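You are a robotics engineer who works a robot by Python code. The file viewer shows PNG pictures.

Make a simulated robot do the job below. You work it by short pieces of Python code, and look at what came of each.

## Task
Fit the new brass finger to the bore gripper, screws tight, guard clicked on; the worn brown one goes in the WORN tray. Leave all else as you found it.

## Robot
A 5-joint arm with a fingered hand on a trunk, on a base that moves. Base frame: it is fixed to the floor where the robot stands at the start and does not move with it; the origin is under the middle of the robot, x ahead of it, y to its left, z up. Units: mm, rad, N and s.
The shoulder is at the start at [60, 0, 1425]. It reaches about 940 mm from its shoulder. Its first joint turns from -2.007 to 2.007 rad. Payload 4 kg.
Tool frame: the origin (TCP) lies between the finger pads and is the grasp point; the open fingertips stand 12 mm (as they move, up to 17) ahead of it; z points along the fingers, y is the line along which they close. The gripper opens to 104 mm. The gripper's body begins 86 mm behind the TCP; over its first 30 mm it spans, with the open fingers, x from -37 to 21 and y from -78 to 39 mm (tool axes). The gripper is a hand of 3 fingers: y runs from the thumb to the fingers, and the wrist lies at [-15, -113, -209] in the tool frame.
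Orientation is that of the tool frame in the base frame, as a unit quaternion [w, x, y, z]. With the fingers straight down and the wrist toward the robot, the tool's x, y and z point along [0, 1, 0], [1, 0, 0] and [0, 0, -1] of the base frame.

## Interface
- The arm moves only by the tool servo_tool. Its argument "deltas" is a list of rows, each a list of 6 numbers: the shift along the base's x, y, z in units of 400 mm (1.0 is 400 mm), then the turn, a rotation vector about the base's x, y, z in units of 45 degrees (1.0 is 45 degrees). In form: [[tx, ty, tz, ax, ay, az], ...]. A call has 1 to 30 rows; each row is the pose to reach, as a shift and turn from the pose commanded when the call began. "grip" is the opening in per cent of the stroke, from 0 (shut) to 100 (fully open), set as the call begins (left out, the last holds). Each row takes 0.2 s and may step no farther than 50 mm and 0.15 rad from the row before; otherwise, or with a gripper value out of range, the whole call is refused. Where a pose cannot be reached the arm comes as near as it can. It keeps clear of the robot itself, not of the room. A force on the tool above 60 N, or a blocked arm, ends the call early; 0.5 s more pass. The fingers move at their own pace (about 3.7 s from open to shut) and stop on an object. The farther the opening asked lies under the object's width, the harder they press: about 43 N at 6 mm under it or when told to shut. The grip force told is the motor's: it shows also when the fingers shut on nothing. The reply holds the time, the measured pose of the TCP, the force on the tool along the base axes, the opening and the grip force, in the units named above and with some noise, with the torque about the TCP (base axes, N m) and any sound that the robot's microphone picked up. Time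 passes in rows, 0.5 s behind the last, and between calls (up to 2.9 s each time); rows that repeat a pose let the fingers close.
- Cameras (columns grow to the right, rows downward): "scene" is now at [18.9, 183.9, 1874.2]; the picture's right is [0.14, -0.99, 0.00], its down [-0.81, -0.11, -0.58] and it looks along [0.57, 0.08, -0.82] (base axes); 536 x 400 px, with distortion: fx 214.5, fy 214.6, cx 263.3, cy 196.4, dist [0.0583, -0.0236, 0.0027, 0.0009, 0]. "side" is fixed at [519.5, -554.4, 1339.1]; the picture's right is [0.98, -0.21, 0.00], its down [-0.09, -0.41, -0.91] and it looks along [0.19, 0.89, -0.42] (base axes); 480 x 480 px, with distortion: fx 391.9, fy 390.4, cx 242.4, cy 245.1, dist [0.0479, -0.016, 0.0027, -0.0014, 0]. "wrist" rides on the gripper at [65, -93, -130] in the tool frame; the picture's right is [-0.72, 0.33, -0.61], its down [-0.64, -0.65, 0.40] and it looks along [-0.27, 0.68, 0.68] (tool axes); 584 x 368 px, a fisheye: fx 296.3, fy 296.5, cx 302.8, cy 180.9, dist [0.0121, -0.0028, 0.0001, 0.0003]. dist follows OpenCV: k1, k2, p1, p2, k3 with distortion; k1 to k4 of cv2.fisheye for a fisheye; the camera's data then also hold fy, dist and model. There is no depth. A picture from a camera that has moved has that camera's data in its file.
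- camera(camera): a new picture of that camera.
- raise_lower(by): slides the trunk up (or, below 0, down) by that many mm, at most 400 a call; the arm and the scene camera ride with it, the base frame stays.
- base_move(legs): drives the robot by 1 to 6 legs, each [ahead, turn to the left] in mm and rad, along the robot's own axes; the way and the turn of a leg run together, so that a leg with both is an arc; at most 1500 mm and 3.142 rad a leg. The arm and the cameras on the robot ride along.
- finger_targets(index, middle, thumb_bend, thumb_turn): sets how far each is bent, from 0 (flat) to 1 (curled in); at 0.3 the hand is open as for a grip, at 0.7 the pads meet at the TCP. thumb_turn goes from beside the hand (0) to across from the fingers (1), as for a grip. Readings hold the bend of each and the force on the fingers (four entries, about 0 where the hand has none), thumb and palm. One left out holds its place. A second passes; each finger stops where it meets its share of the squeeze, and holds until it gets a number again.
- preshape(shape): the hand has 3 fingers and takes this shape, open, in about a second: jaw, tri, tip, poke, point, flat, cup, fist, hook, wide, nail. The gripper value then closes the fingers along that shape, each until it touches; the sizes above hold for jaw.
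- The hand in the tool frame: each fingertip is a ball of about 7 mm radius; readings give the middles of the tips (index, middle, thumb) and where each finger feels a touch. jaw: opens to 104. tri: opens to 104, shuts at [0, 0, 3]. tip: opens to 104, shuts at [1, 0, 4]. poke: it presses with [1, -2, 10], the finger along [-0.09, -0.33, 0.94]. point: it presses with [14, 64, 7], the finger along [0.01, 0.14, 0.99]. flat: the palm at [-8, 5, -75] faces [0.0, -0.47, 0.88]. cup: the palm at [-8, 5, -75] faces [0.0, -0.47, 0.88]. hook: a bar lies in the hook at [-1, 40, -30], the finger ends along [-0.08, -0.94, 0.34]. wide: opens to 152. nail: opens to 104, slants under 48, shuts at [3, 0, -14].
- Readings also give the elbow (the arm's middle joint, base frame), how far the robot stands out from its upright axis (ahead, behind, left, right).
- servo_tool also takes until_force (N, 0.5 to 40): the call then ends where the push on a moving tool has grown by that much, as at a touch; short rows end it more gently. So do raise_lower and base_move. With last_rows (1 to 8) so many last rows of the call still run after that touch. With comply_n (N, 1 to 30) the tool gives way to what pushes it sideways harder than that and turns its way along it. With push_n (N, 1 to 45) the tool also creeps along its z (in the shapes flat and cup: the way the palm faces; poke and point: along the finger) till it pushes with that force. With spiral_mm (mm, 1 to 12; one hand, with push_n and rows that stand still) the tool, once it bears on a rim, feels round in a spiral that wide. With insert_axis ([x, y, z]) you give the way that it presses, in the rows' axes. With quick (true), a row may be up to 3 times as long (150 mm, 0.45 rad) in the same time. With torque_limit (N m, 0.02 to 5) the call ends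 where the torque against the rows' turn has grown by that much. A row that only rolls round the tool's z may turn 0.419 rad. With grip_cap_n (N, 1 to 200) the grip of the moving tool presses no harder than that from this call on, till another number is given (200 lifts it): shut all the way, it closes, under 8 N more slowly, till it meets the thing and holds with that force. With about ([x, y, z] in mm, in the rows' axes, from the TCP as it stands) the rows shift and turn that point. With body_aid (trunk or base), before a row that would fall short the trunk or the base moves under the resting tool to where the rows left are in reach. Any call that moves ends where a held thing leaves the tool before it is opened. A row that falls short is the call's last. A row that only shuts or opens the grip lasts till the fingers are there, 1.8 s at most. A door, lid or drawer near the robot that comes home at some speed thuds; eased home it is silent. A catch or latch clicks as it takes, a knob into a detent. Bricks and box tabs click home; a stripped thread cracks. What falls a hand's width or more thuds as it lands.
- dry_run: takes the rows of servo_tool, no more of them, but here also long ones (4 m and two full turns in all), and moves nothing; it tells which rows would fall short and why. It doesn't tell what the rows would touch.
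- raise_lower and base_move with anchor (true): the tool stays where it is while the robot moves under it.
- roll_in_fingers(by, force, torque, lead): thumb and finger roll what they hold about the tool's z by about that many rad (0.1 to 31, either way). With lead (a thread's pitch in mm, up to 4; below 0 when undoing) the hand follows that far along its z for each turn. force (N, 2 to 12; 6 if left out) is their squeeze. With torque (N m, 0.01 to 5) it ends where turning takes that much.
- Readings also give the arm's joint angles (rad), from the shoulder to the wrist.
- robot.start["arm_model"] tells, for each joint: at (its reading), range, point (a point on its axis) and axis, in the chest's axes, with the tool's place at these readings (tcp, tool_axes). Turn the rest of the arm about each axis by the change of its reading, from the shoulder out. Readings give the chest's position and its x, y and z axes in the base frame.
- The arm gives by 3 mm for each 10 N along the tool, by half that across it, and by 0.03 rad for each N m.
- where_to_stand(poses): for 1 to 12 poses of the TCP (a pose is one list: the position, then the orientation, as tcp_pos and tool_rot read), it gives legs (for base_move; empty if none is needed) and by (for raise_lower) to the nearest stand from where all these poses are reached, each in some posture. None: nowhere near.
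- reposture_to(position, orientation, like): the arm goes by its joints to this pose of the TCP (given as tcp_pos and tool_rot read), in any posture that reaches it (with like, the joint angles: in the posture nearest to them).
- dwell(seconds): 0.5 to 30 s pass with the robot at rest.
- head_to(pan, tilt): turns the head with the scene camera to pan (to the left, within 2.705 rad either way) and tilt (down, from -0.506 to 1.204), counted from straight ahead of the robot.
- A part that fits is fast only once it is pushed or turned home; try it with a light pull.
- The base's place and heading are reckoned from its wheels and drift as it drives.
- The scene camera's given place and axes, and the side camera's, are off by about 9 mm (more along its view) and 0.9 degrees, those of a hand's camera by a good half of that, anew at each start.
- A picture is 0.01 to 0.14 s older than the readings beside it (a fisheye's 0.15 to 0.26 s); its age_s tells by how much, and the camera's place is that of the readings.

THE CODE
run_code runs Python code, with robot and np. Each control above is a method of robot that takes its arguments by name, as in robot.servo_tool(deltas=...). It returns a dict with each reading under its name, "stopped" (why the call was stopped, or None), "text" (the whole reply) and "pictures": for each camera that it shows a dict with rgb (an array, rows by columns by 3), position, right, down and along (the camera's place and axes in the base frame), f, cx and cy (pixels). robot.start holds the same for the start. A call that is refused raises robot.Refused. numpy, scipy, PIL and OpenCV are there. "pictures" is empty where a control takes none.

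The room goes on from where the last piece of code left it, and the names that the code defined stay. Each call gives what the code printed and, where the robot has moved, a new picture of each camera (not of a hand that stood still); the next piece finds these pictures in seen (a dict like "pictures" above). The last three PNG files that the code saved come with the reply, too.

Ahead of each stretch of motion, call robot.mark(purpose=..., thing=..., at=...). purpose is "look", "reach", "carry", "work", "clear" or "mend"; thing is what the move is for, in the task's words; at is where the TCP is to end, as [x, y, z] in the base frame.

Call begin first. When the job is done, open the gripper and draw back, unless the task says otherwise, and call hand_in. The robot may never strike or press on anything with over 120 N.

Request:
begin()

```text
The code runs in /workdir/runs/start0.
time_s: 0.0
tcp_pos: [344.5, 22.7, 954.8]
tool_rot: [0.159, 0.686, 0.685, 0.188]
wrist_force: [-0.5, 0.5, -0.5]
torque: [0.0, -0.01, -0.03]
width: 103.6
grip_force: 0.1
shape: jaw
bend: [0.3, 0.3, 0.3, 0.97]
finger forces: [0.0, 0.1, 0.0, 0.1, 0.0, 0.0]
fingertips: [[6.3, 58.8, 3.2], [-10.9, 59.5, 3.8], [1.0, -59.3, 1.5]]
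joint angles: [-0.026, 1.705, 0.0, 2.304, 0.0, -2.011, 0.044]
elbow: [391.1, 6.5, 1341.8]
trunk travel left (down, up): [-938.0, 52.0]
robot x, y, heading: [-0.7, 1.9, -0.002]
stands out: [463.0, 286.0, 326.0, 326.0]
chest position: [0.8, -0.1, 1426.1]
chest axes: [[1.0, 0.0, 0.0], [0.0, 1.0, -0.0001], [0.0, 0.0001, 1.0]]
head pan, tilt: [0.138, 0.956]
at 0 s; pictures: scene, wrist, side
```

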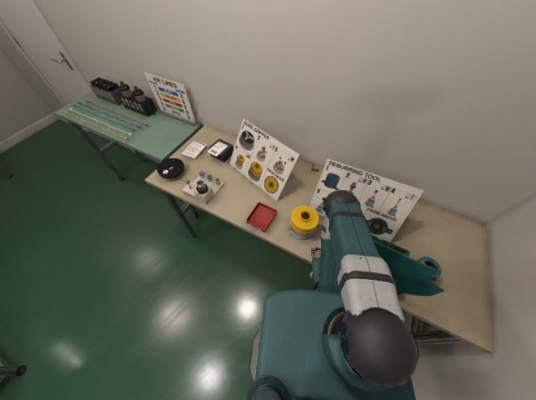

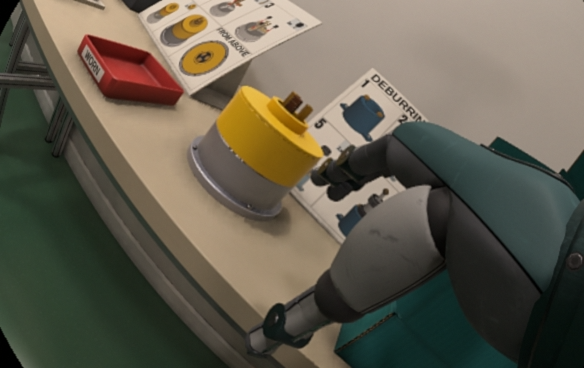

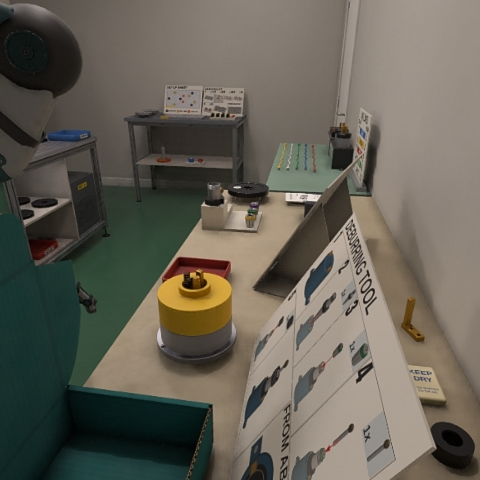

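```python
import numpy as np, cv2
from PIL import Image
print(robot.start.keys())
print(robot.start['arm_model'])
P=robot.start['pictures']
for k,v in P.items():
    print(k,{a:b for a,b in v.items() if a!='rgb'})
def save(img,name,box=None,s=3):
    if box is not None:
        x0,y0,x1,y1=box
        img=img[y0:y1,x0:x1]
    im=cv2.resize(img,None,fx=s,fy=s,interpolation=cv2.INTER_CUBIC)
    Image.fromarray(im).save(name)
save(P['scene']['rgb'],'a.png',(130,100,450,310),4)
save(P['wrist']['rgb'],'b.png',None,2)
save(P['side']['rgb'],'c.png',(120,150,480,480),3)
```

```text
dict_keys(['stopped', 'text', 'time_s', 'tcp_pos', 'tool_rot', 'wrist_force', 'torque', 'width', 'grip_force', 'shape', 'bend', 'finger forces', 'fingertips', 'joint angles', 'elbow', 'trunk travel left (down, up)', 'robot x, y, heading', 'stands out', 'chest position', 'chest axes', 'head pan, tilt', 'pictures', 'arm_model'])
{'at': [-0.02688, 1.70536, 0.0, 2.30453, 0.0, -2.0101, 0.04328], 'range': [[-1.95477, 1.95477], [-0.31416, 2.70526], [0.0, 0.0], [0.03491, 2.56563], [0.0, 0.0], [-2.00713, 2.00713], [-3.00197, 3.00197]], 'point': [[60.0, -0.1, -99.9], [60.0, -0.1, 0.1], [160.8, 2.6, -13.6], [391.1, 8.8, -82.5], [328.7, 7.1, -184.4], [144.7, 2.2, -340.2], [208.3, 3.9, -369.3]], 'axis': [[0.0, 0.0001, -1.0], [-0.0268, 0.9996, 0.0001], [0.0, 0.0, 0.0], [-0.0268, 0.9996, 0.0001], [0.0, 0.0, 0.0], [-0.0268, 0.9996, 0.0001], [0.909, 0.0244, -0.4161]], 'slides': [False, False, False, False, False, False, False], 'tcp': [343.8, 24.1, -469.6], 'tool_axes': [[-0.0088, 0.9992, 0.0394], [0.8798, -0.011, 0.4752], [0.4752, 0.0388, -0.879]]}
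scene {'position': array([  18.9,  183.9, 1874.2]), 'right': array([ 1.369e-01, -9.906e-01,  1.000e-04]), 'down': array([-0.8097, -0.1119, -0.5761]), 'along': array([ 0.5707,  0.0788, -0.8174]), 'f': 214.5, 'cx': 263.3, 'cy': 196.4, 'fy': 214.6, 'dist': array([ 0.0583, -0.0236,  0.0027,  0.0009,  0.    ]), 'model': 'radial', 'age_s': 0.047}
wrist {'position': array([ 201.3,   86.7, 1025.7]), 'right': array([ 0.0012, -0.7456,  0.6664]), 'down': array([-0.3777, -0.6174, -0.69  ]), 'along': array([ 0.9259, -0.251 , -0.2824]), 'f': 296.3, 'cx': 302.8, 'cy': 180.9, 'fy': 296.5, 'dist': array([ 0.0121, -0.0028,  0.0001,  0.0003]), 'model': 'fisheye', 'age_s': 0.215}
side {'position': array([ 519.5, -554.4, 1339.1]), 'right': array([ 0.9774, -0.2112,  0.    ]), 'down': array([-0.0893, -0.4133, -0.9062]), 'along': array([ 0.1914,  0.8857, -0.4229]), 'f': 391.9, 'cx': 242.4, 'cy': 245.1, 'fy': 390.4, 'dist': array([ 0.0479, -0.016 ,  0.0027, -0.0014,  0.    ]), 'model': 'radial', 'age_s': 0.104}
at 0 s; pictures: a.png, b.png, c.png
```

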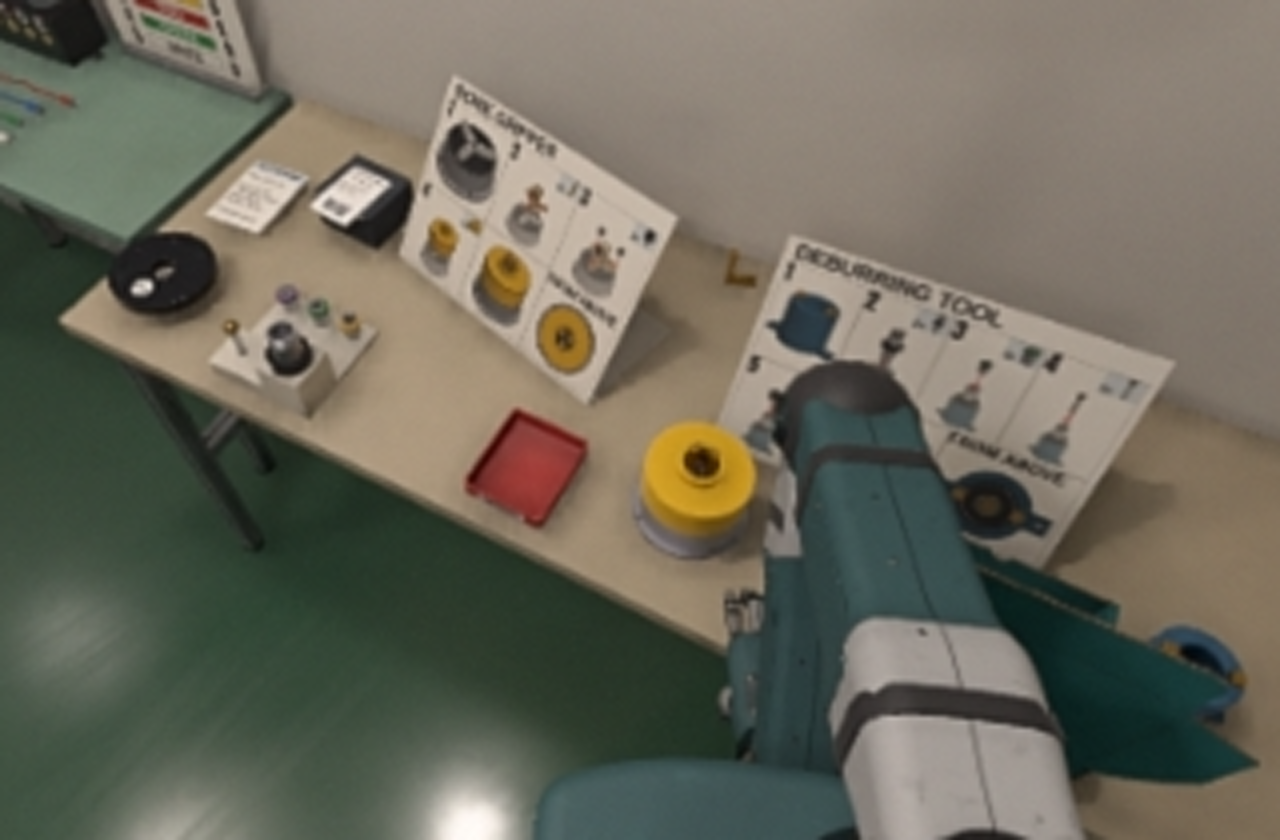

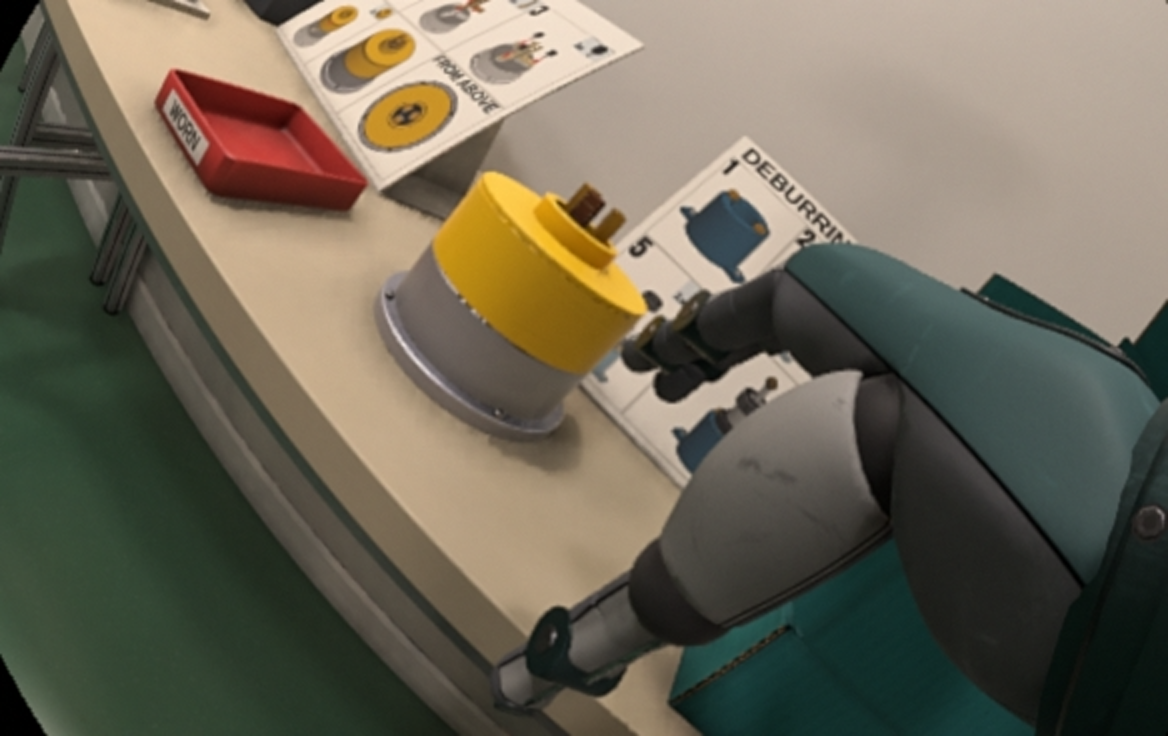

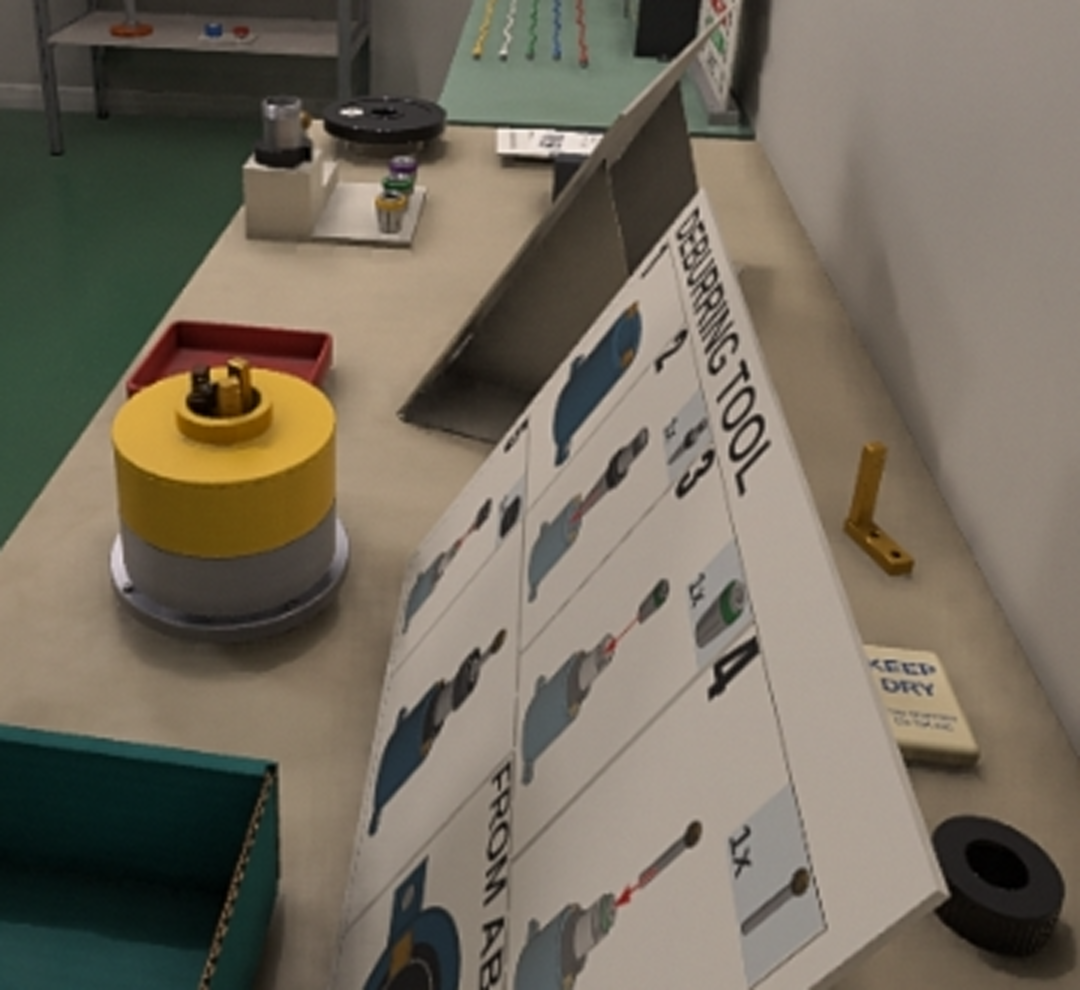

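```python
from scipy.spatial.transform import Rotation as Rot
from scipy.optimize import least_squares
def Kmat(c): return np.array([[c['f'],0,c['cx']],[0,c.get('fy',c['f']),c['cy']],[0,0,1.]])
def Rcam(c):
    R=np.array([c['right'],c['down'],c['along']]).T
    u,s,vt=np.linalg.svd(R); return u@vt
def ray(c,uv):
    p=np.array(uv,float).reshape(-1,1,2)
    if c['model']=='fisheye': n=cv2.fisheye.undistortPoints(p,Kmat(c),np.array(c['dist'],float))
    else: n=cv2.undistortPoints(p,Kmat(c),np.array(c['dist'],float))
    n=n.reshape(-1,2); d=np.c_[n,np.ones(len(n))]@Rcam(c).T
    d/=np.linalg.norm(d,axis=1)[:,None]
    return d[0] if len(d)==1 else d
def proj(c,X):
    X=np.array(X,float).reshape(-1,3); Xc=(X-c['position'])@Rcam(c)
    if c['model']=='fisheye':
        r=np.hypot(Xc[:,0],Xc[:,1])+1e-9; th=np.arctan2(r,Xc[:,2]); k=c['dist']
        td=th*(1+k[0]*th**2+k[1]*th**4+k[2]*th**6+k[3]*th**8)
        uv=np.c_[c['f']*td*Xc[:,0]/r+c['cx'],c['fy']*td*Xc[:,1]/r+c['cy']]
    else:
        uv=cv2.projectPoints(Xc.reshape(-1,1,3),np.zeros(3),np.zeros(3),Kmat(c),np.array(c['dist'],float))[0].reshape(-1,2)
    return uv[0] if len(uv)==1 else uv
def onz(c,uv,z):
    d=ray(c,uv); 
    if d.ndim==1: return c['position']+d*(z-c['position'][2])/d[2]
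    return c['position']+d*((z-c['position'][2])/d[:,2])[:,None]
def tri(obs):
    A=np.zeros((3,3));b=np.zeros(3)
    for c,uv in obs:
        d=ray(c,uv);M=np.eye(3)-np.outer(d,d);A+=M;b+=M@c['position']
    X=np.linalg.solve(A,b)
    return X,[round(float(np.linalg.norm(np.cross(X-c['position'],ray(c,uv)))),1) for c,uv in obs]
def shot(name,n=6):
    ims=[];poss=[]
    for i in range(n):
        r=robot.camera(camera=name); c=r['pictures'][name]; ims.append(c['rgb'].astype(float)); poss.append(np.r_[c['position'],c['right'],c['down'],c['along']])
    c=dict(c); c['rgb']=np.clip(np.mean(ims,0)+.5,0,255).astype(np.uint8); m=np.mean(poss,0)
    c['position'],c['right'],c['down'],c['along']=m[:3],m[3:6],m[6:9],m[9:]
    return c
def grid(c,name,box,s=8,step=10,gain=1.0,pts=None):
    img=c['rgb'] if isinstance(c,dict) else c
    x0,y0,x1,y1=box
    im=img[y0:y1,x0:x1]
    if gain!=1: im=(255*(im/255.)**(1/gain)).astype(np.uint8)
    im=cv2.resize(im,None,fx=s,fy=s,interpolation=cv2.INTER_LANCZOS4).copy()
    for x in range((x0//step+1)*step,x1,step):
        X=int((x-x0+.5)*s); cv2.line(im,(X,0),(X,8),(0,255,255),1); cv2.putText(im,str(x),(X-12,20),0,0.4,(0,255,255),1)
        for y in range((y0//step+1)*step,y1,step): cv2.circle(im,(X,int((y-y0+.5)*s)),1,(0,255,255),-1)
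    for y in range((y0//step+1)*step,y1,step):
        Y=int((y-y0+.5)*s); cv2.line(im,(0,Y),(8,Y),(0,255,255),1); cv2.putText(im,str(y),(10,Y+4),0,0.4,(0,255,255),1)
    if pts is not None:
        for u,v in np.array(pts).reshape(-1,2): cv2.circle(im,(int((u-x0+.5)*s),int((v-y0+.5)*s)),1,(255,0,255),-1)
    Image.fromarray(im).save(name)
np.set_printoptions(precision=2,suppress=True,linewidth=160)
r=robot.camera(camera='side'); print(r['text'])
S0=shot('scene');D0=shot('side');W0=shot('wrist')
print(robot.camera(camera='side')['text'])
grid(S0,'a.png',(220,110,340,250),8)
grid(D0,'b.png',(145,245,255,375),8)
grid(W0,'c.png',(130,0,340,230),5)
```

```text
taken
taken
at 0 s; pictures: a.png, b.png, c.png
```

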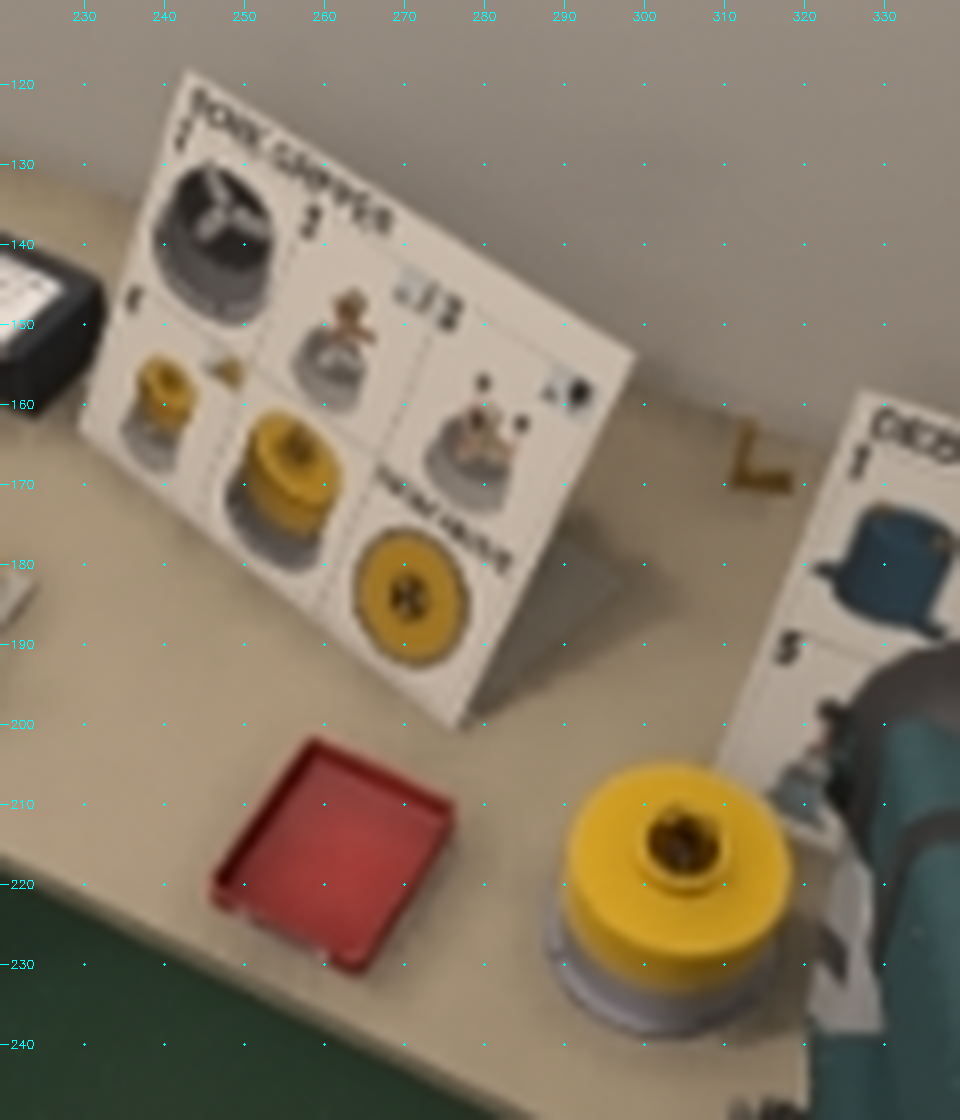

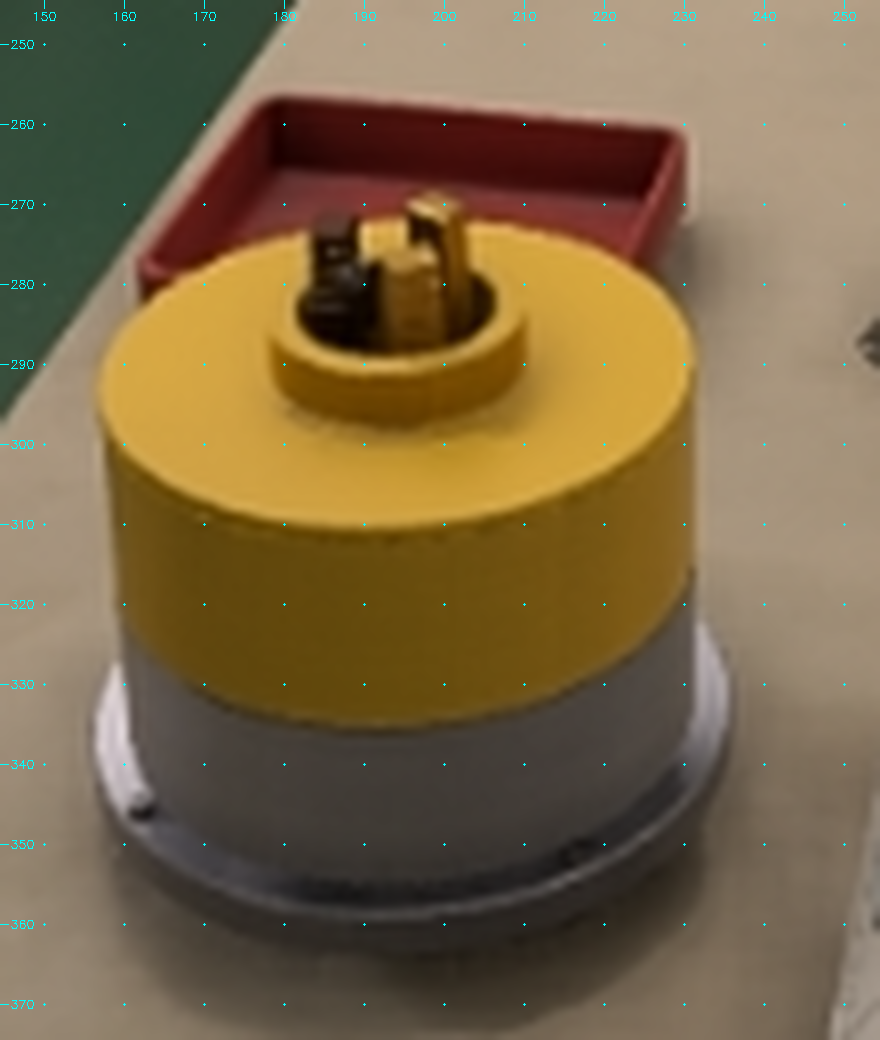

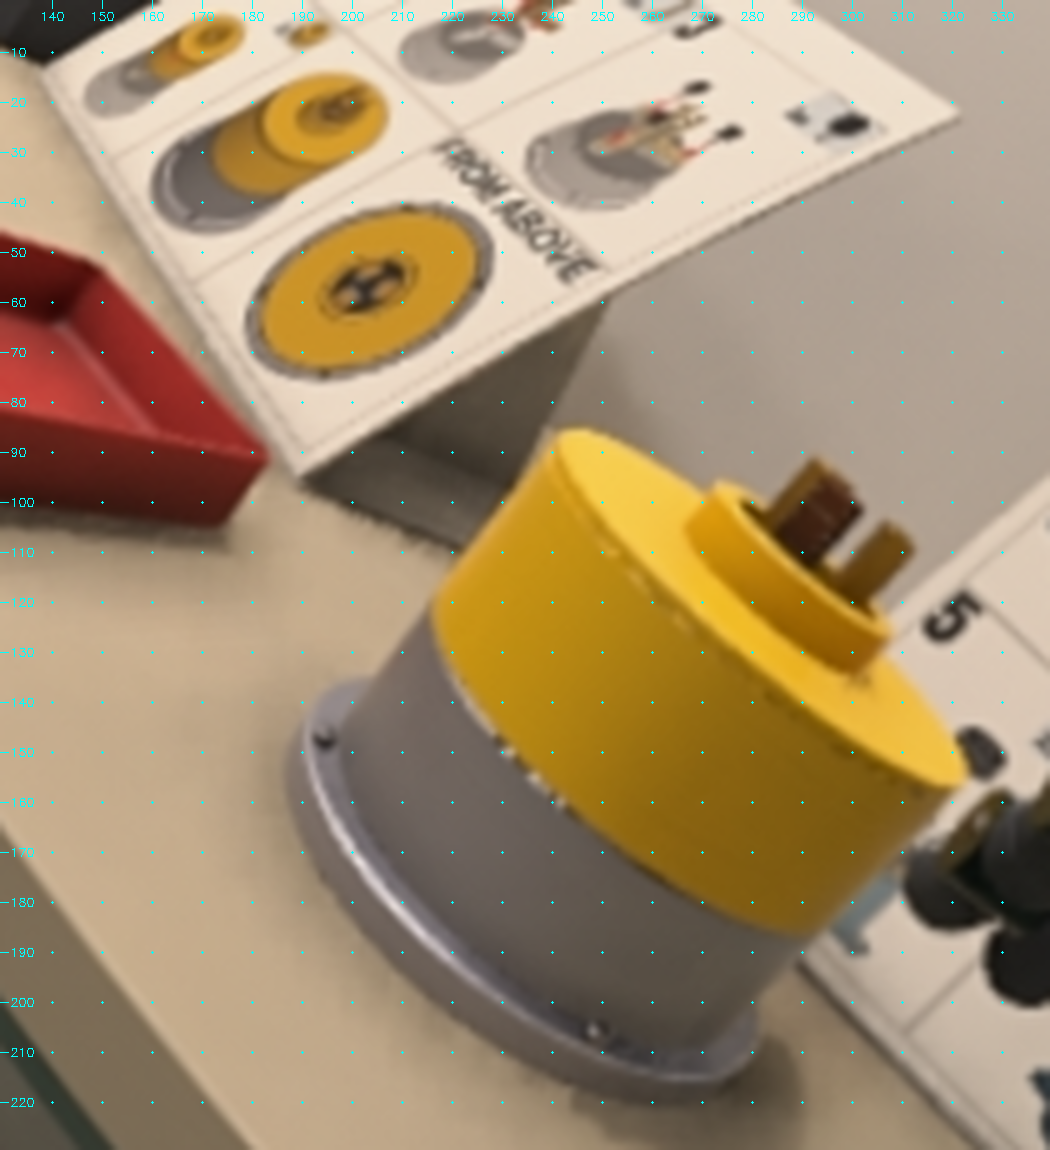

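```python
print('collar',tri([(S0,(305.2,215)),(D0,(194,283.5)),(W0,(290,111.5))]))
print('collar sw',tri([(D0,(194,283.5)),(W0,(290,111.5))]))
print('card corner',tri([(S0,(277,200.5)),(D0,(253.3,288.3)),(W0,(189.5,94.5))]))
print('card top',tri([(S0,(299,154)),(D0,(358.5,159)),(W0,(321.5,22.5))]))
print('new finger top',tri([(S0,(313,163)),(D0,(411.7,299))]))
print('deb card top L',tri([(S0,(327,158.3)),(D0,(353.3,213)),(W0,(372.5,68))]))
print('deb card top R',tri([(S0,(423.5,190)),(D0,(435,448))]))
print('tray corner',tri([(S0,(276.3,210.3)),(D0,(230,261)),(W0,(183,90.5))]))
grid(D0,'a.png',(385,280,445,360),12,gain=1.3)
grid(S0,'b.png',(290,140,470,310),6,gain=1.3)
grid(S0,'c.png',(135,115,295,245),7,gain=1.3)
```

```text
collar (array([563.93,  59.25, 976.06]), [3.5, 2.3, 3.6])
collar sw (array([563.32,  62.31, 974.81]), [1.8, 1.8])
card corner (array([708.18, 204.67, 861.88]), [4.4, 1.8, 4.3])
card top (array([ 861.2 ,  116.93, 1136.8 ]), [36.4, 45.5, 13.6])
new finger top (array([975.23,  10.13, 920.39]), [1.8, 1.8])
deb card top L (array([ 814.21,  -19.69, 1120.97]), [1.1, 1.6, 0.9])
deb card top R (array([ 669.89, -414.74, 1124.55]), [0.3, 0.3])
tray corner (array([637.13, 205.84, 904.13]), [19.5, 38.0, 21.4])
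at 0 s; pictures: a.png, b.png, c.png
```

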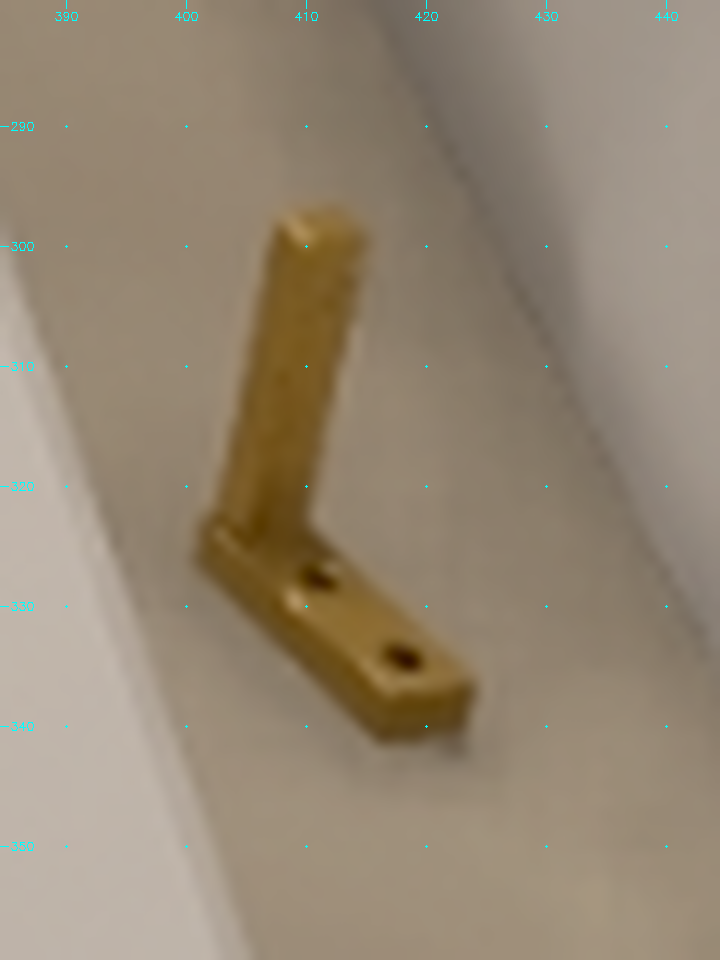

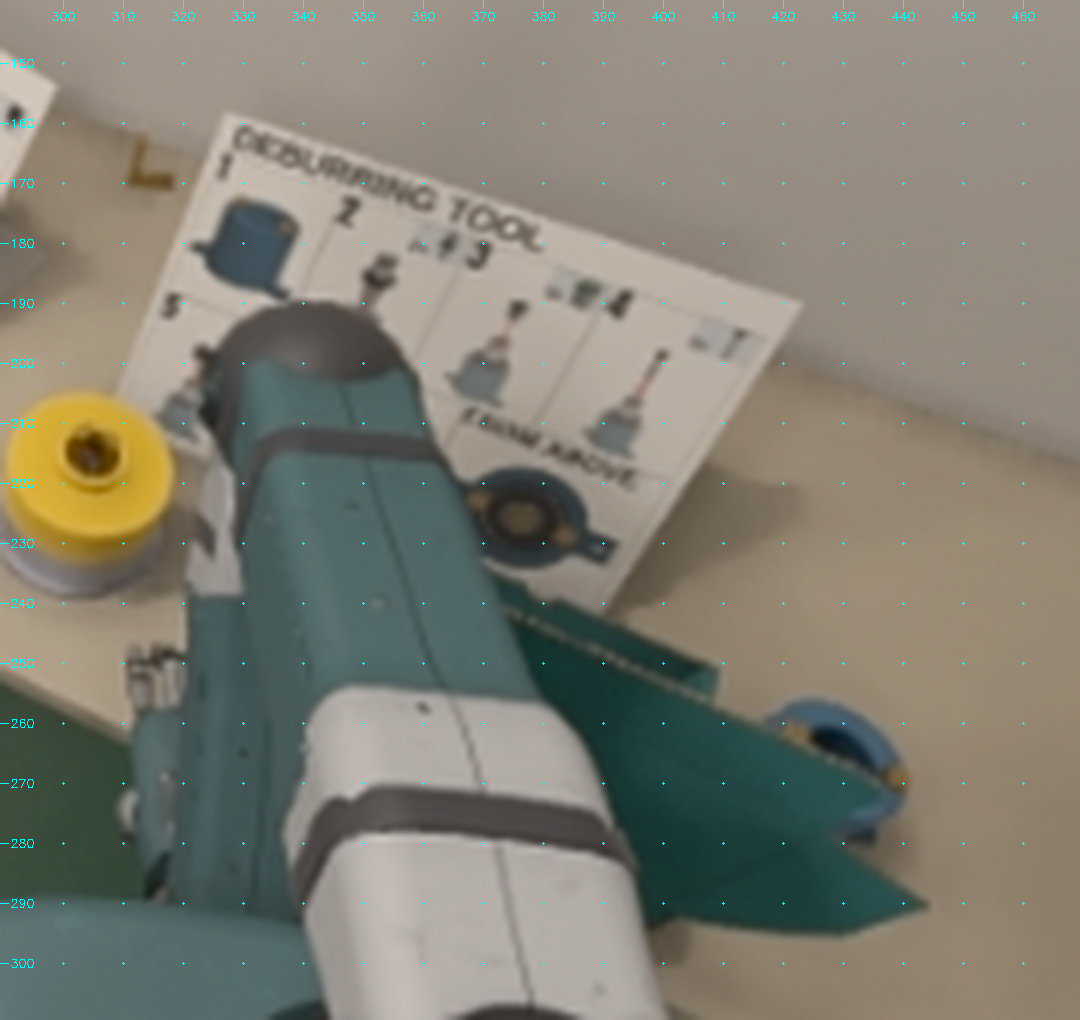

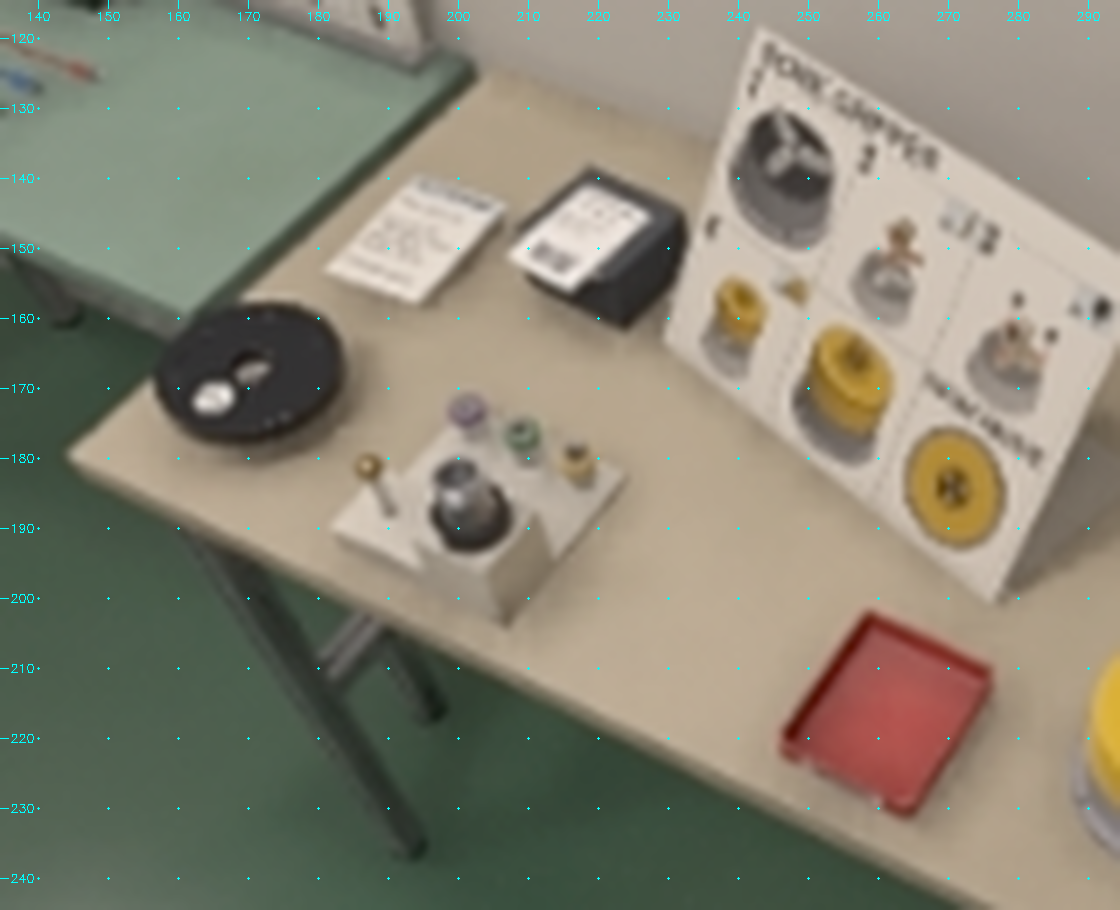

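```python
def topmap(c,name,z,xr,yr,res=1.0,step=100,gain=1.0,pts=None):
    xs=np.arange(xr[1],xr[0],-res); ys=np.arange(yr[1],yr[0],-res)
    X,Y=np.meshgrid(xs,ys,indexing='ij')
    Pw=np.c_[X.ravel(),Y.ravel(),np.full(X.size,z)]
    if c['model']=='fisheye': uv=proj(c,Pw)
    else:
        Xc=(Pw-c['position'])@Rcam(c); a=Xc[:,0]/Xc[:,2]; b=Xc[:,1]/Xc[:,2]; r2=a*a+b*b; k=c['dist']; f=1+k[0]*r2+k[1]*r2*r2
        uv=np.c_[c['f']*(a*f+2*k[2]*a*b+k[3]*(r2+2*a*a))+c['cx'],c['fy']*(b*f+k[2]*(r2+2*b*b)+2*k[3]*a*b)+c['cy']]; uv[(r2>3)|(Xc[:,2]<0)]=-10
    uv=uv.reshape(X.shape+(2,)).astype(np.float32)
    im=cv2.remap(c['rgb'],uv[...,0],uv[...,1],cv2.INTER_CUBIC)
    if gain!=1: im=(255*(im/255.)**(1/gain)).astype(np.uint8)
    for x in range(int(np.ceil(xr[0]/step))*step,int(xr[1]),step):
        r_=int((xr[1]-x)/res); cv2.putText(im,'x%d'%x,(2,r_+4),0,0.4,(0,255,255),1)
        for y in range(int(np.ceil(yr[0]/step))*step,int(yr[1]),step): cv2.circle(im,(int((yr[1]-y)/res),r_),1,(0,255,255),-1)
    for y in range(int(np.ceil(yr[0]/step))*step,int(yr[1]),step): cv2.putText(im,'y%d'%y,(int((yr[1]-y)/res)-15,12),0,0.4,(0,255,255),1)
    if pts is not None:
        for p in pts: cv2.circle(im,(int(round((yr[1]-p[1])/res)),int(round((xr[1]-p[0])/res))),1,(255,0,255),-1)
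    Image.fromarray(im).save(name)
topmap(S0,'a.png',860,(100,1350),(-600,1050),1.4)
AM=robot.start['arm_model']
def fk(q,chest=None,axes=None):
    pts=[np.array(p,float) for p in AM['point']]; ax=[np.array(a,float) for a in AM['axis']]
    tcp=np.array(AM['tcp'],float); T=np.array(AM['tool_axes']).T
    for i in range(7):
        if np.linalg.norm(ax[i])<.5: continue
        R=Rot.from_rotvec(ax[i]/np.linalg.norm(ax[i])*(q[i]-AM['at'][i])).as_matrix(); o=pts[i].copy()
        for j in range(i+1,7): pts[j]=o+R@(pts[j]-o); ax[j]=R@ax[j]
        tcp=o+R@(tcp-o); T=R@T
    return tcp,T,pts,ax
T0=np.array(AM['tool_axes']).T
print('roll axis in tool',T0.T@AM['axis'][6],'wrist',T0.T@(np.array(AM['point'][5])-AM['tcp']),'j7',T0.T@(np.array(AM['point'][6])-AM['tcp']))
for n,uv in dict(edgeL=(144,179.5),edge2=(220,216.5),edge3=(287,249),edge4=(311,259.5),back1=(204,125),back2=(300,158.5),back3=(470,217),cornerR=(492,350),cornerRB=(487,224)).items(): print(n,onz(S0,uv,860))
print('card top R',tri([(S0,(299,154)),(D0,(327,188)),(W0,(321.5,22.5))]))
print('card top L',tri([(S0,(243,118.3)),(D0,(358.5,159))]))
print('foot end',onz(D0,(420,337),868),onz(S0,(318.3,170.3),868),'post',onz(D0,(411.2,298.5),920),onz(D0,(406,323.5),868),'holes',onz(D0,(411,327.7),868),onz(D0,(418,334.3),868))
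grid(D0,'b.png',(0,180,240,480),4,step=20,gain=1.5)
grid(S0,'c.png',(220,220,536,400),4,step=20,gain=1.5)
```

```text
roll axis in tool [-0.   0.6  0.8] wrist [ -15.03 -113.44 -209.2 ] j7 [ -15.04  -71.33 -153.34]
edgeL [ 753.21 1012.67  860.  ]
edge2 [563.33 495.65 860.  ]
edge3 [430.33 123.27 860.  ]
edge4 [394.97   6.89 860.  ]
back1 [1314.5   811.17  860.  ]
back2 [1062.78   84.1   860.  ]
back3 [ 747.7 -810.9  860. ]
cornerR [ 150.02 -663.52  860.  ]
cornerRB [ 716.16 -878.93  860.  ]
card top R (array([ 828.28,  118.07, 1120.13]), [2.9, 2.5, 2.4])
card top L (array([1077.52,  451.9 , 1102.31]), [12.2, 12.2])
foot end [972.64 -37.28 868.  ] [966.37 -32.11 868.  ] post [978.39  14.07 920.  ] [971.51   5.54 868.  ] holes [973.1   -8.51 868.  ] [973.9  -29.37 868.  ]
at 0 s; pictures: a.png, b.png, c.png
```

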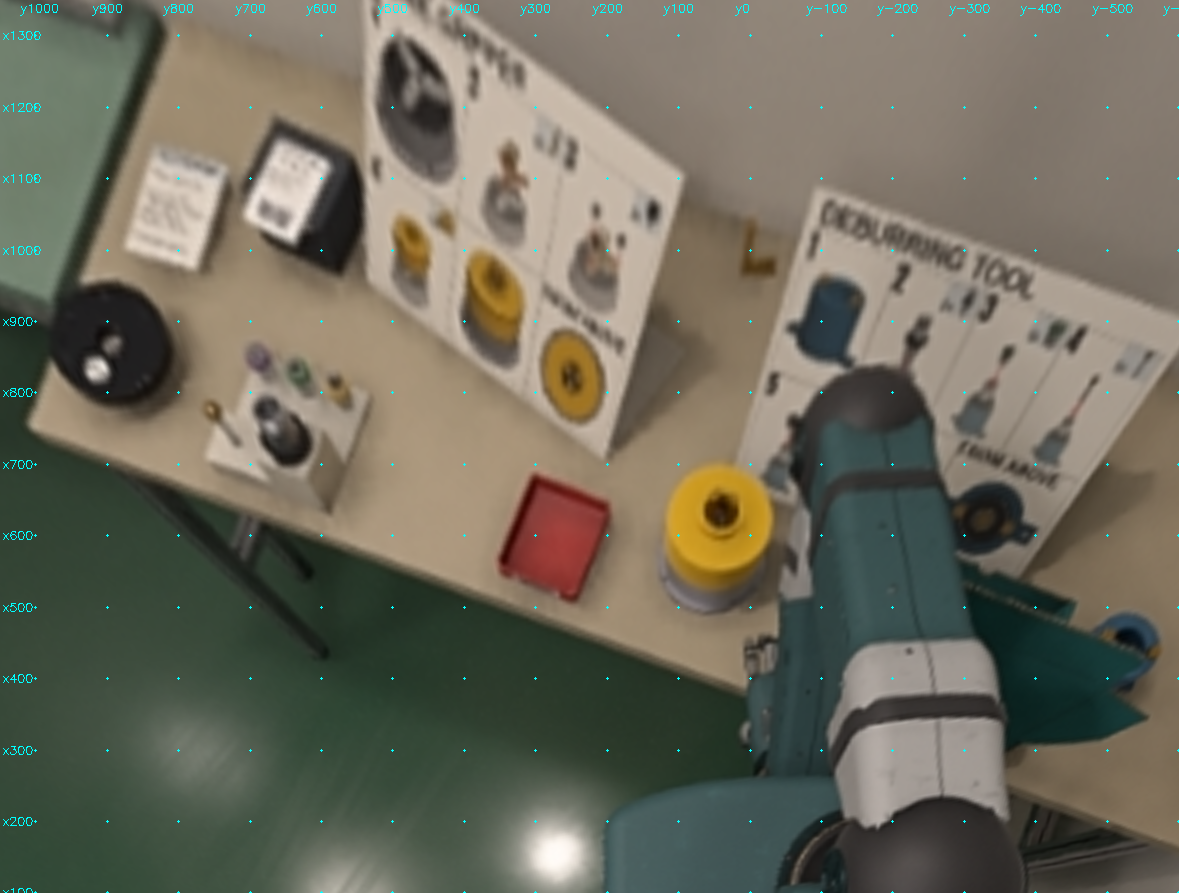

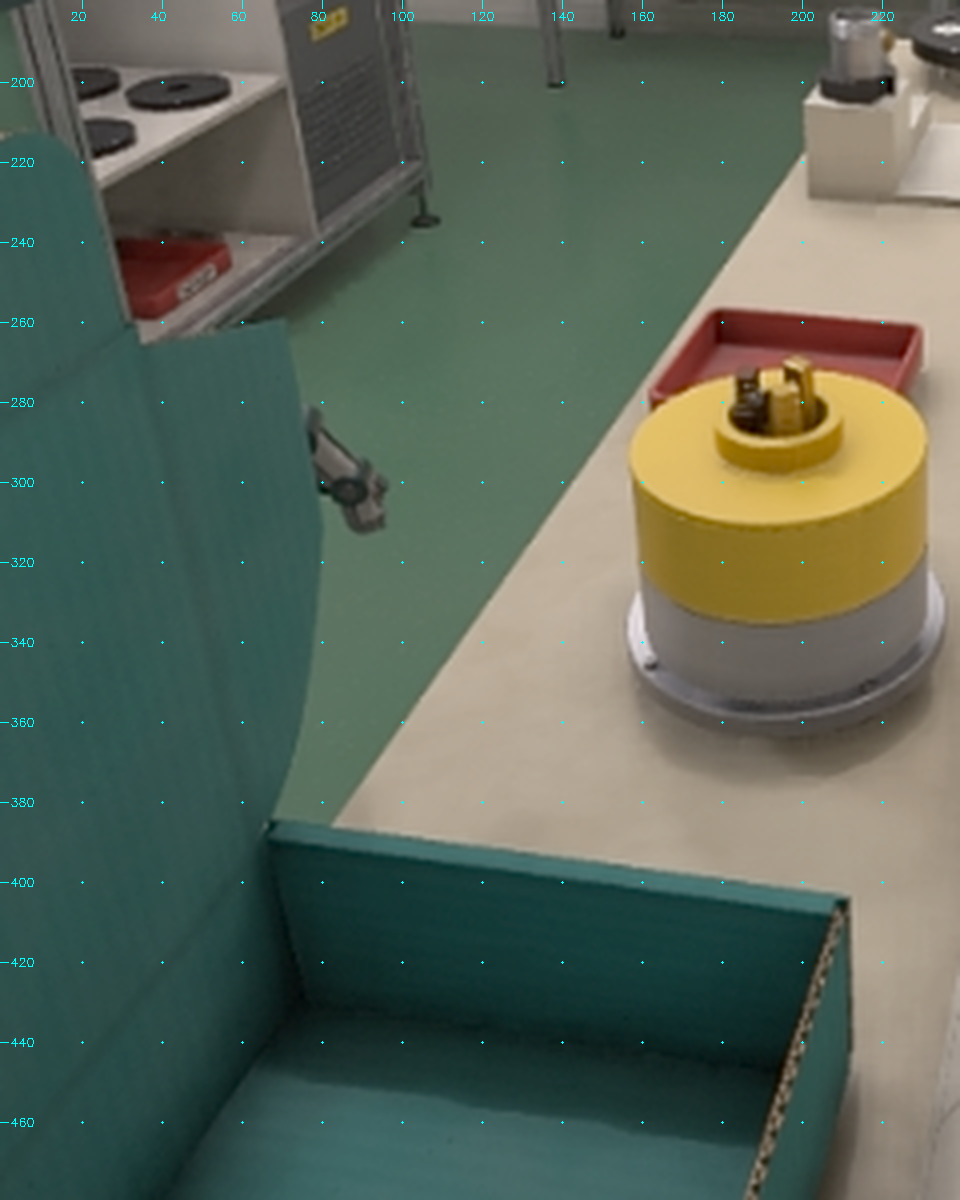

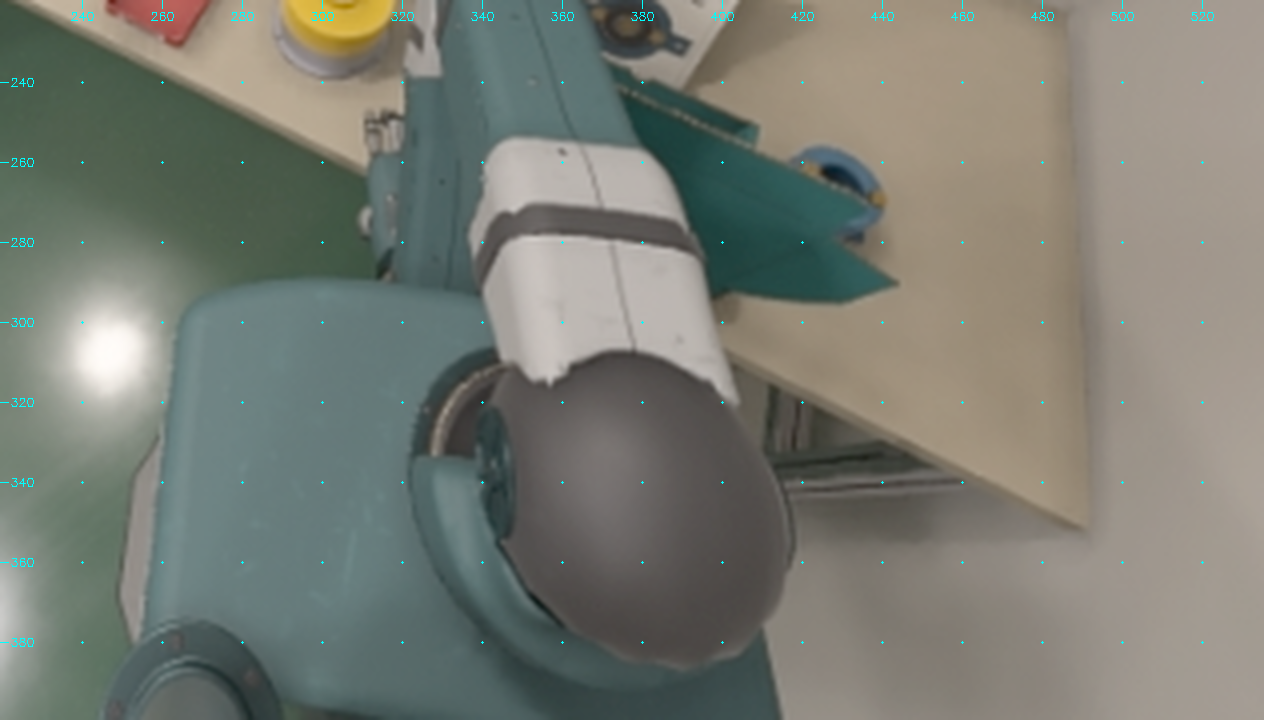

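```python
AX=T0.T@np.array(AM['axis'][6]); AX[0]=0; AX/=np.linalg.norm(AX); WR=np.array([-15.03,-113.44,-209.2])
PD=np.degrees(np.arctan2(AX[2],AX[1])); print('z-down pitch',PD)
RD=np.array([[0,1,0],[1,0,0],[0,0,-1.]]).T
SH=np.array([60.3,0.3])
def q2R(q): return Rot.from_quat([q[1],q[2],q[3],q[0]]).as_matrix()
def R2q(R):
    x,y,z,w=Rot.from_matrix(R).as_quat(); return [float(w),float(x),float(y),float(z)]
def ori_az(az,p,roll): return Rot.from_euler('z',az).as_matrix()@Rot.from_euler('y',np.radians(p-PD)).as_matrix()@RD@Rot.from_rotvec(AX*np.radians(roll)).as_matrix()
def azim(pos,p,roll,sh=None):
    sh=SH if sh is None else sh
    off=(ori_az(0,p,roll)@WR)[1]; d=np.array(pos[:2])-sh
    return np.arctan2(d[1],d[0])+np.arcsin(off/np.linalg.norm(d))
def ori(pos,p,roll,sh=None): return ori_az(azim(pos,p,roll,sh),p,roll)
def decomp(pos,R):
    w=np.array(pos)+R@WR; az=np.arctan2(w[1]-SH[1],w[0]-SH[0]); a=R@AX
    p=np.degrees(np.arctan2(-a[2],a[0]*np.cos(az)+a[1]*np.sin(az)))
    rv=Rot.from_matrix(ori_az(az,p,0).T@R).as_rotvec()
    return np.degrees(az),p,np.degrees(rv@AX)
LAST=robot.start
CMD=dict(pos=np.array(LAST['tcp_pos'],float),R=q2R(LAST['tool_rot']))
print(decomp(CMD['pos'],CMD['R']))
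def sync(r=None):
    r=r or LAST; CMD['pos']=np.array(r['tcp_pos'],float); CMD['R']=q2R(r['tool_rot'])
def plan(wps,step=30,astep=0.11,smooth=True,ease=True):
    # wps: list of (pos,pitch,roll)
    _,p0,r0=decomp(CMD['pos'],CMD['R'])
    K=[np.r_[CMD['pos'],p0,r0]]+[np.r_[w[0],w[1],w[2]] for w in wps]
    K=np.array(K,float)
    if smooth and len(K)>2:
        for _ in range(3):
            N=[K[0]]
            for i in range(1,len(K)-1):
                for j in (i-1,i+1):
                    L=np.linalg.norm((K[j]-K[i])[:3]); N.append(K[i]+(K[j]-K[i])*min(.25,25/(L+1e-6)))
            N.append(K[-1]); K=np.array(N)
    D=np.diff(K,axis=0); c=np.maximum(np.linalg.norm(D[:,:3],axis=1)/step,np.radians(np.linalg.norm(D[:,3:],axis=1))/astep)+1e-9
    s=np.r_[0,np.cumsum(c)]; n=max(1,int(np.ceil(s[-1]-1e-6)))
    v=np.ones(n)
    if ease and n>=3: v=np.r_[.5,np.ones(n-1),.5]
    t=np.cumsum(v)/v.sum()*s[-1]
    out=[]
    for ti in t:
        k=np.array([np.interp(ti,s,K[:,j]) for j in range(5)]); out.append((k[:3],ori(k[:3],k[3],k[4])))
    return out
def rows_of(poses): return [[float(v) for v in np.r_[(p-CMD['pos'])/400,Rot.from_matrix(R@CMD['R'].T).as_rotvec()/(np.pi/4)]] for p,R in poses]
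def brief(r):
    print('t',r.get('time_s'),'stop',r['stopped'],'tcp',r['tcp_pos'],'az,p,roll',np.round(decomp(r['tcp_pos'],q2R(r['tool_rot'])),1),'F',r['wrist_force'],'T',r['torque'],'w',r['width'],'gf',r['grip_force'])
    print('   bend',r['bend'],'ff',r['finger forces'],'tips',r['fingertips'])
    known=set(robot.start.keys())
    ex={k:v for k,v in r.items() if k not in known}
    if ex: print('   ',ex)
LOG=[]
def run(poses,quiet=False,**kw):
    global LAST
    while poses:
        ch=poses[:30]; poses=poses[30:]
        r=robot.servo_tool(deltas=rows_of(ch),**kw); LAST=r; LOG.append(r)
        if r['stopped'] or any(k in kw for k in('push_n','comply_n')): sync(r)
        else: CMD['pos'],CMD['R']=ch[-1][0].copy(),ch[-1][1].copy()
        if r['stopped']: break
    if not quiet: brief(r)
    return r
def go(wps,step=30,astep=0.11,smooth=True,**kw): return run(plan(wps,step,astep,smooth),**kw)
def still(n=3,**kw): return run([(CMD['pos'].copy(),CMD['R'].copy())]*n,**kw)
pl=plan([([420,35,1040],40,0),([563,62,1045],PD,0)])
print(len(pl),robot.dry_run(deltas=rows_of(pl))['text'])
def circ(c,r,z,n=60):
    t=np.linspace(0,2*np.pi,n,endpoint=False); return np.c_[c[0]+r*np.cos(t),c[1]+r*np.sin(t),np.full(n,z)]
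# guard size from the side camera
obs={'top':[(156.6,293),(231.5,288.5),(192,310.5),(170,307.5),(220,303.5),(170,278),(215,274.5)],'collar':[(178.2,284.5),(210,283),(194,291.2),(184,289.6),(205,288.6)],'collarb':[(194,297.8),(183,295.3),(206,294.6)],'bot':[(192,335.4),(170,331.7),(220,328)],'fl':[(156.3,336),(235.8,332),(194,359)]}
def res(x):
    c=x[:2]; o=[]
    for k,(r_,z) in dict(top=(x[2],x[3]),collar=(x[4],975),collarb=(x[4],x[3]),bot=(x[2],x[5]),fl=(x[6],x[7])).items():
        o+=list(np.linalg.norm(onz(D0,obs[k],z)[:,:2]-c,axis=1)-r_)
    return o
s=least_squares(res,[563,62,66,961,28,910,78,870]); print(s.x,np.abs(s.fun).max())
print('box',[onz(D0,u,860) for u in [(75,431),(212,441)]],'lid',tri([(S0,(444,290)),(S0,(444,290.1))])[0])
```

```text
z-down pitch 53.00416168875591
(np.float64(0.2949233034324173), np.float64(24.571717515157417), np.float64(2.0047602659476578))
10 every row is in reach
fingertips at the last pose, as now bent (base frame): [[620.0, 75.0, 1043.0], [622.0, 58.0, 1042.0], [504.0, 58.0, 1044.0]]
[563.99  66.76  67.07 961.28  27.92 909.93  75.75 866.24] 1.4295344101424305
box [array([ 372.65, -111.27,  860.  ]), array([ 559.56, -170.62,  860.  ])] lid [  18.9  183.9 1874.2]
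at 0 s; pictures: scene, wrist, side
```

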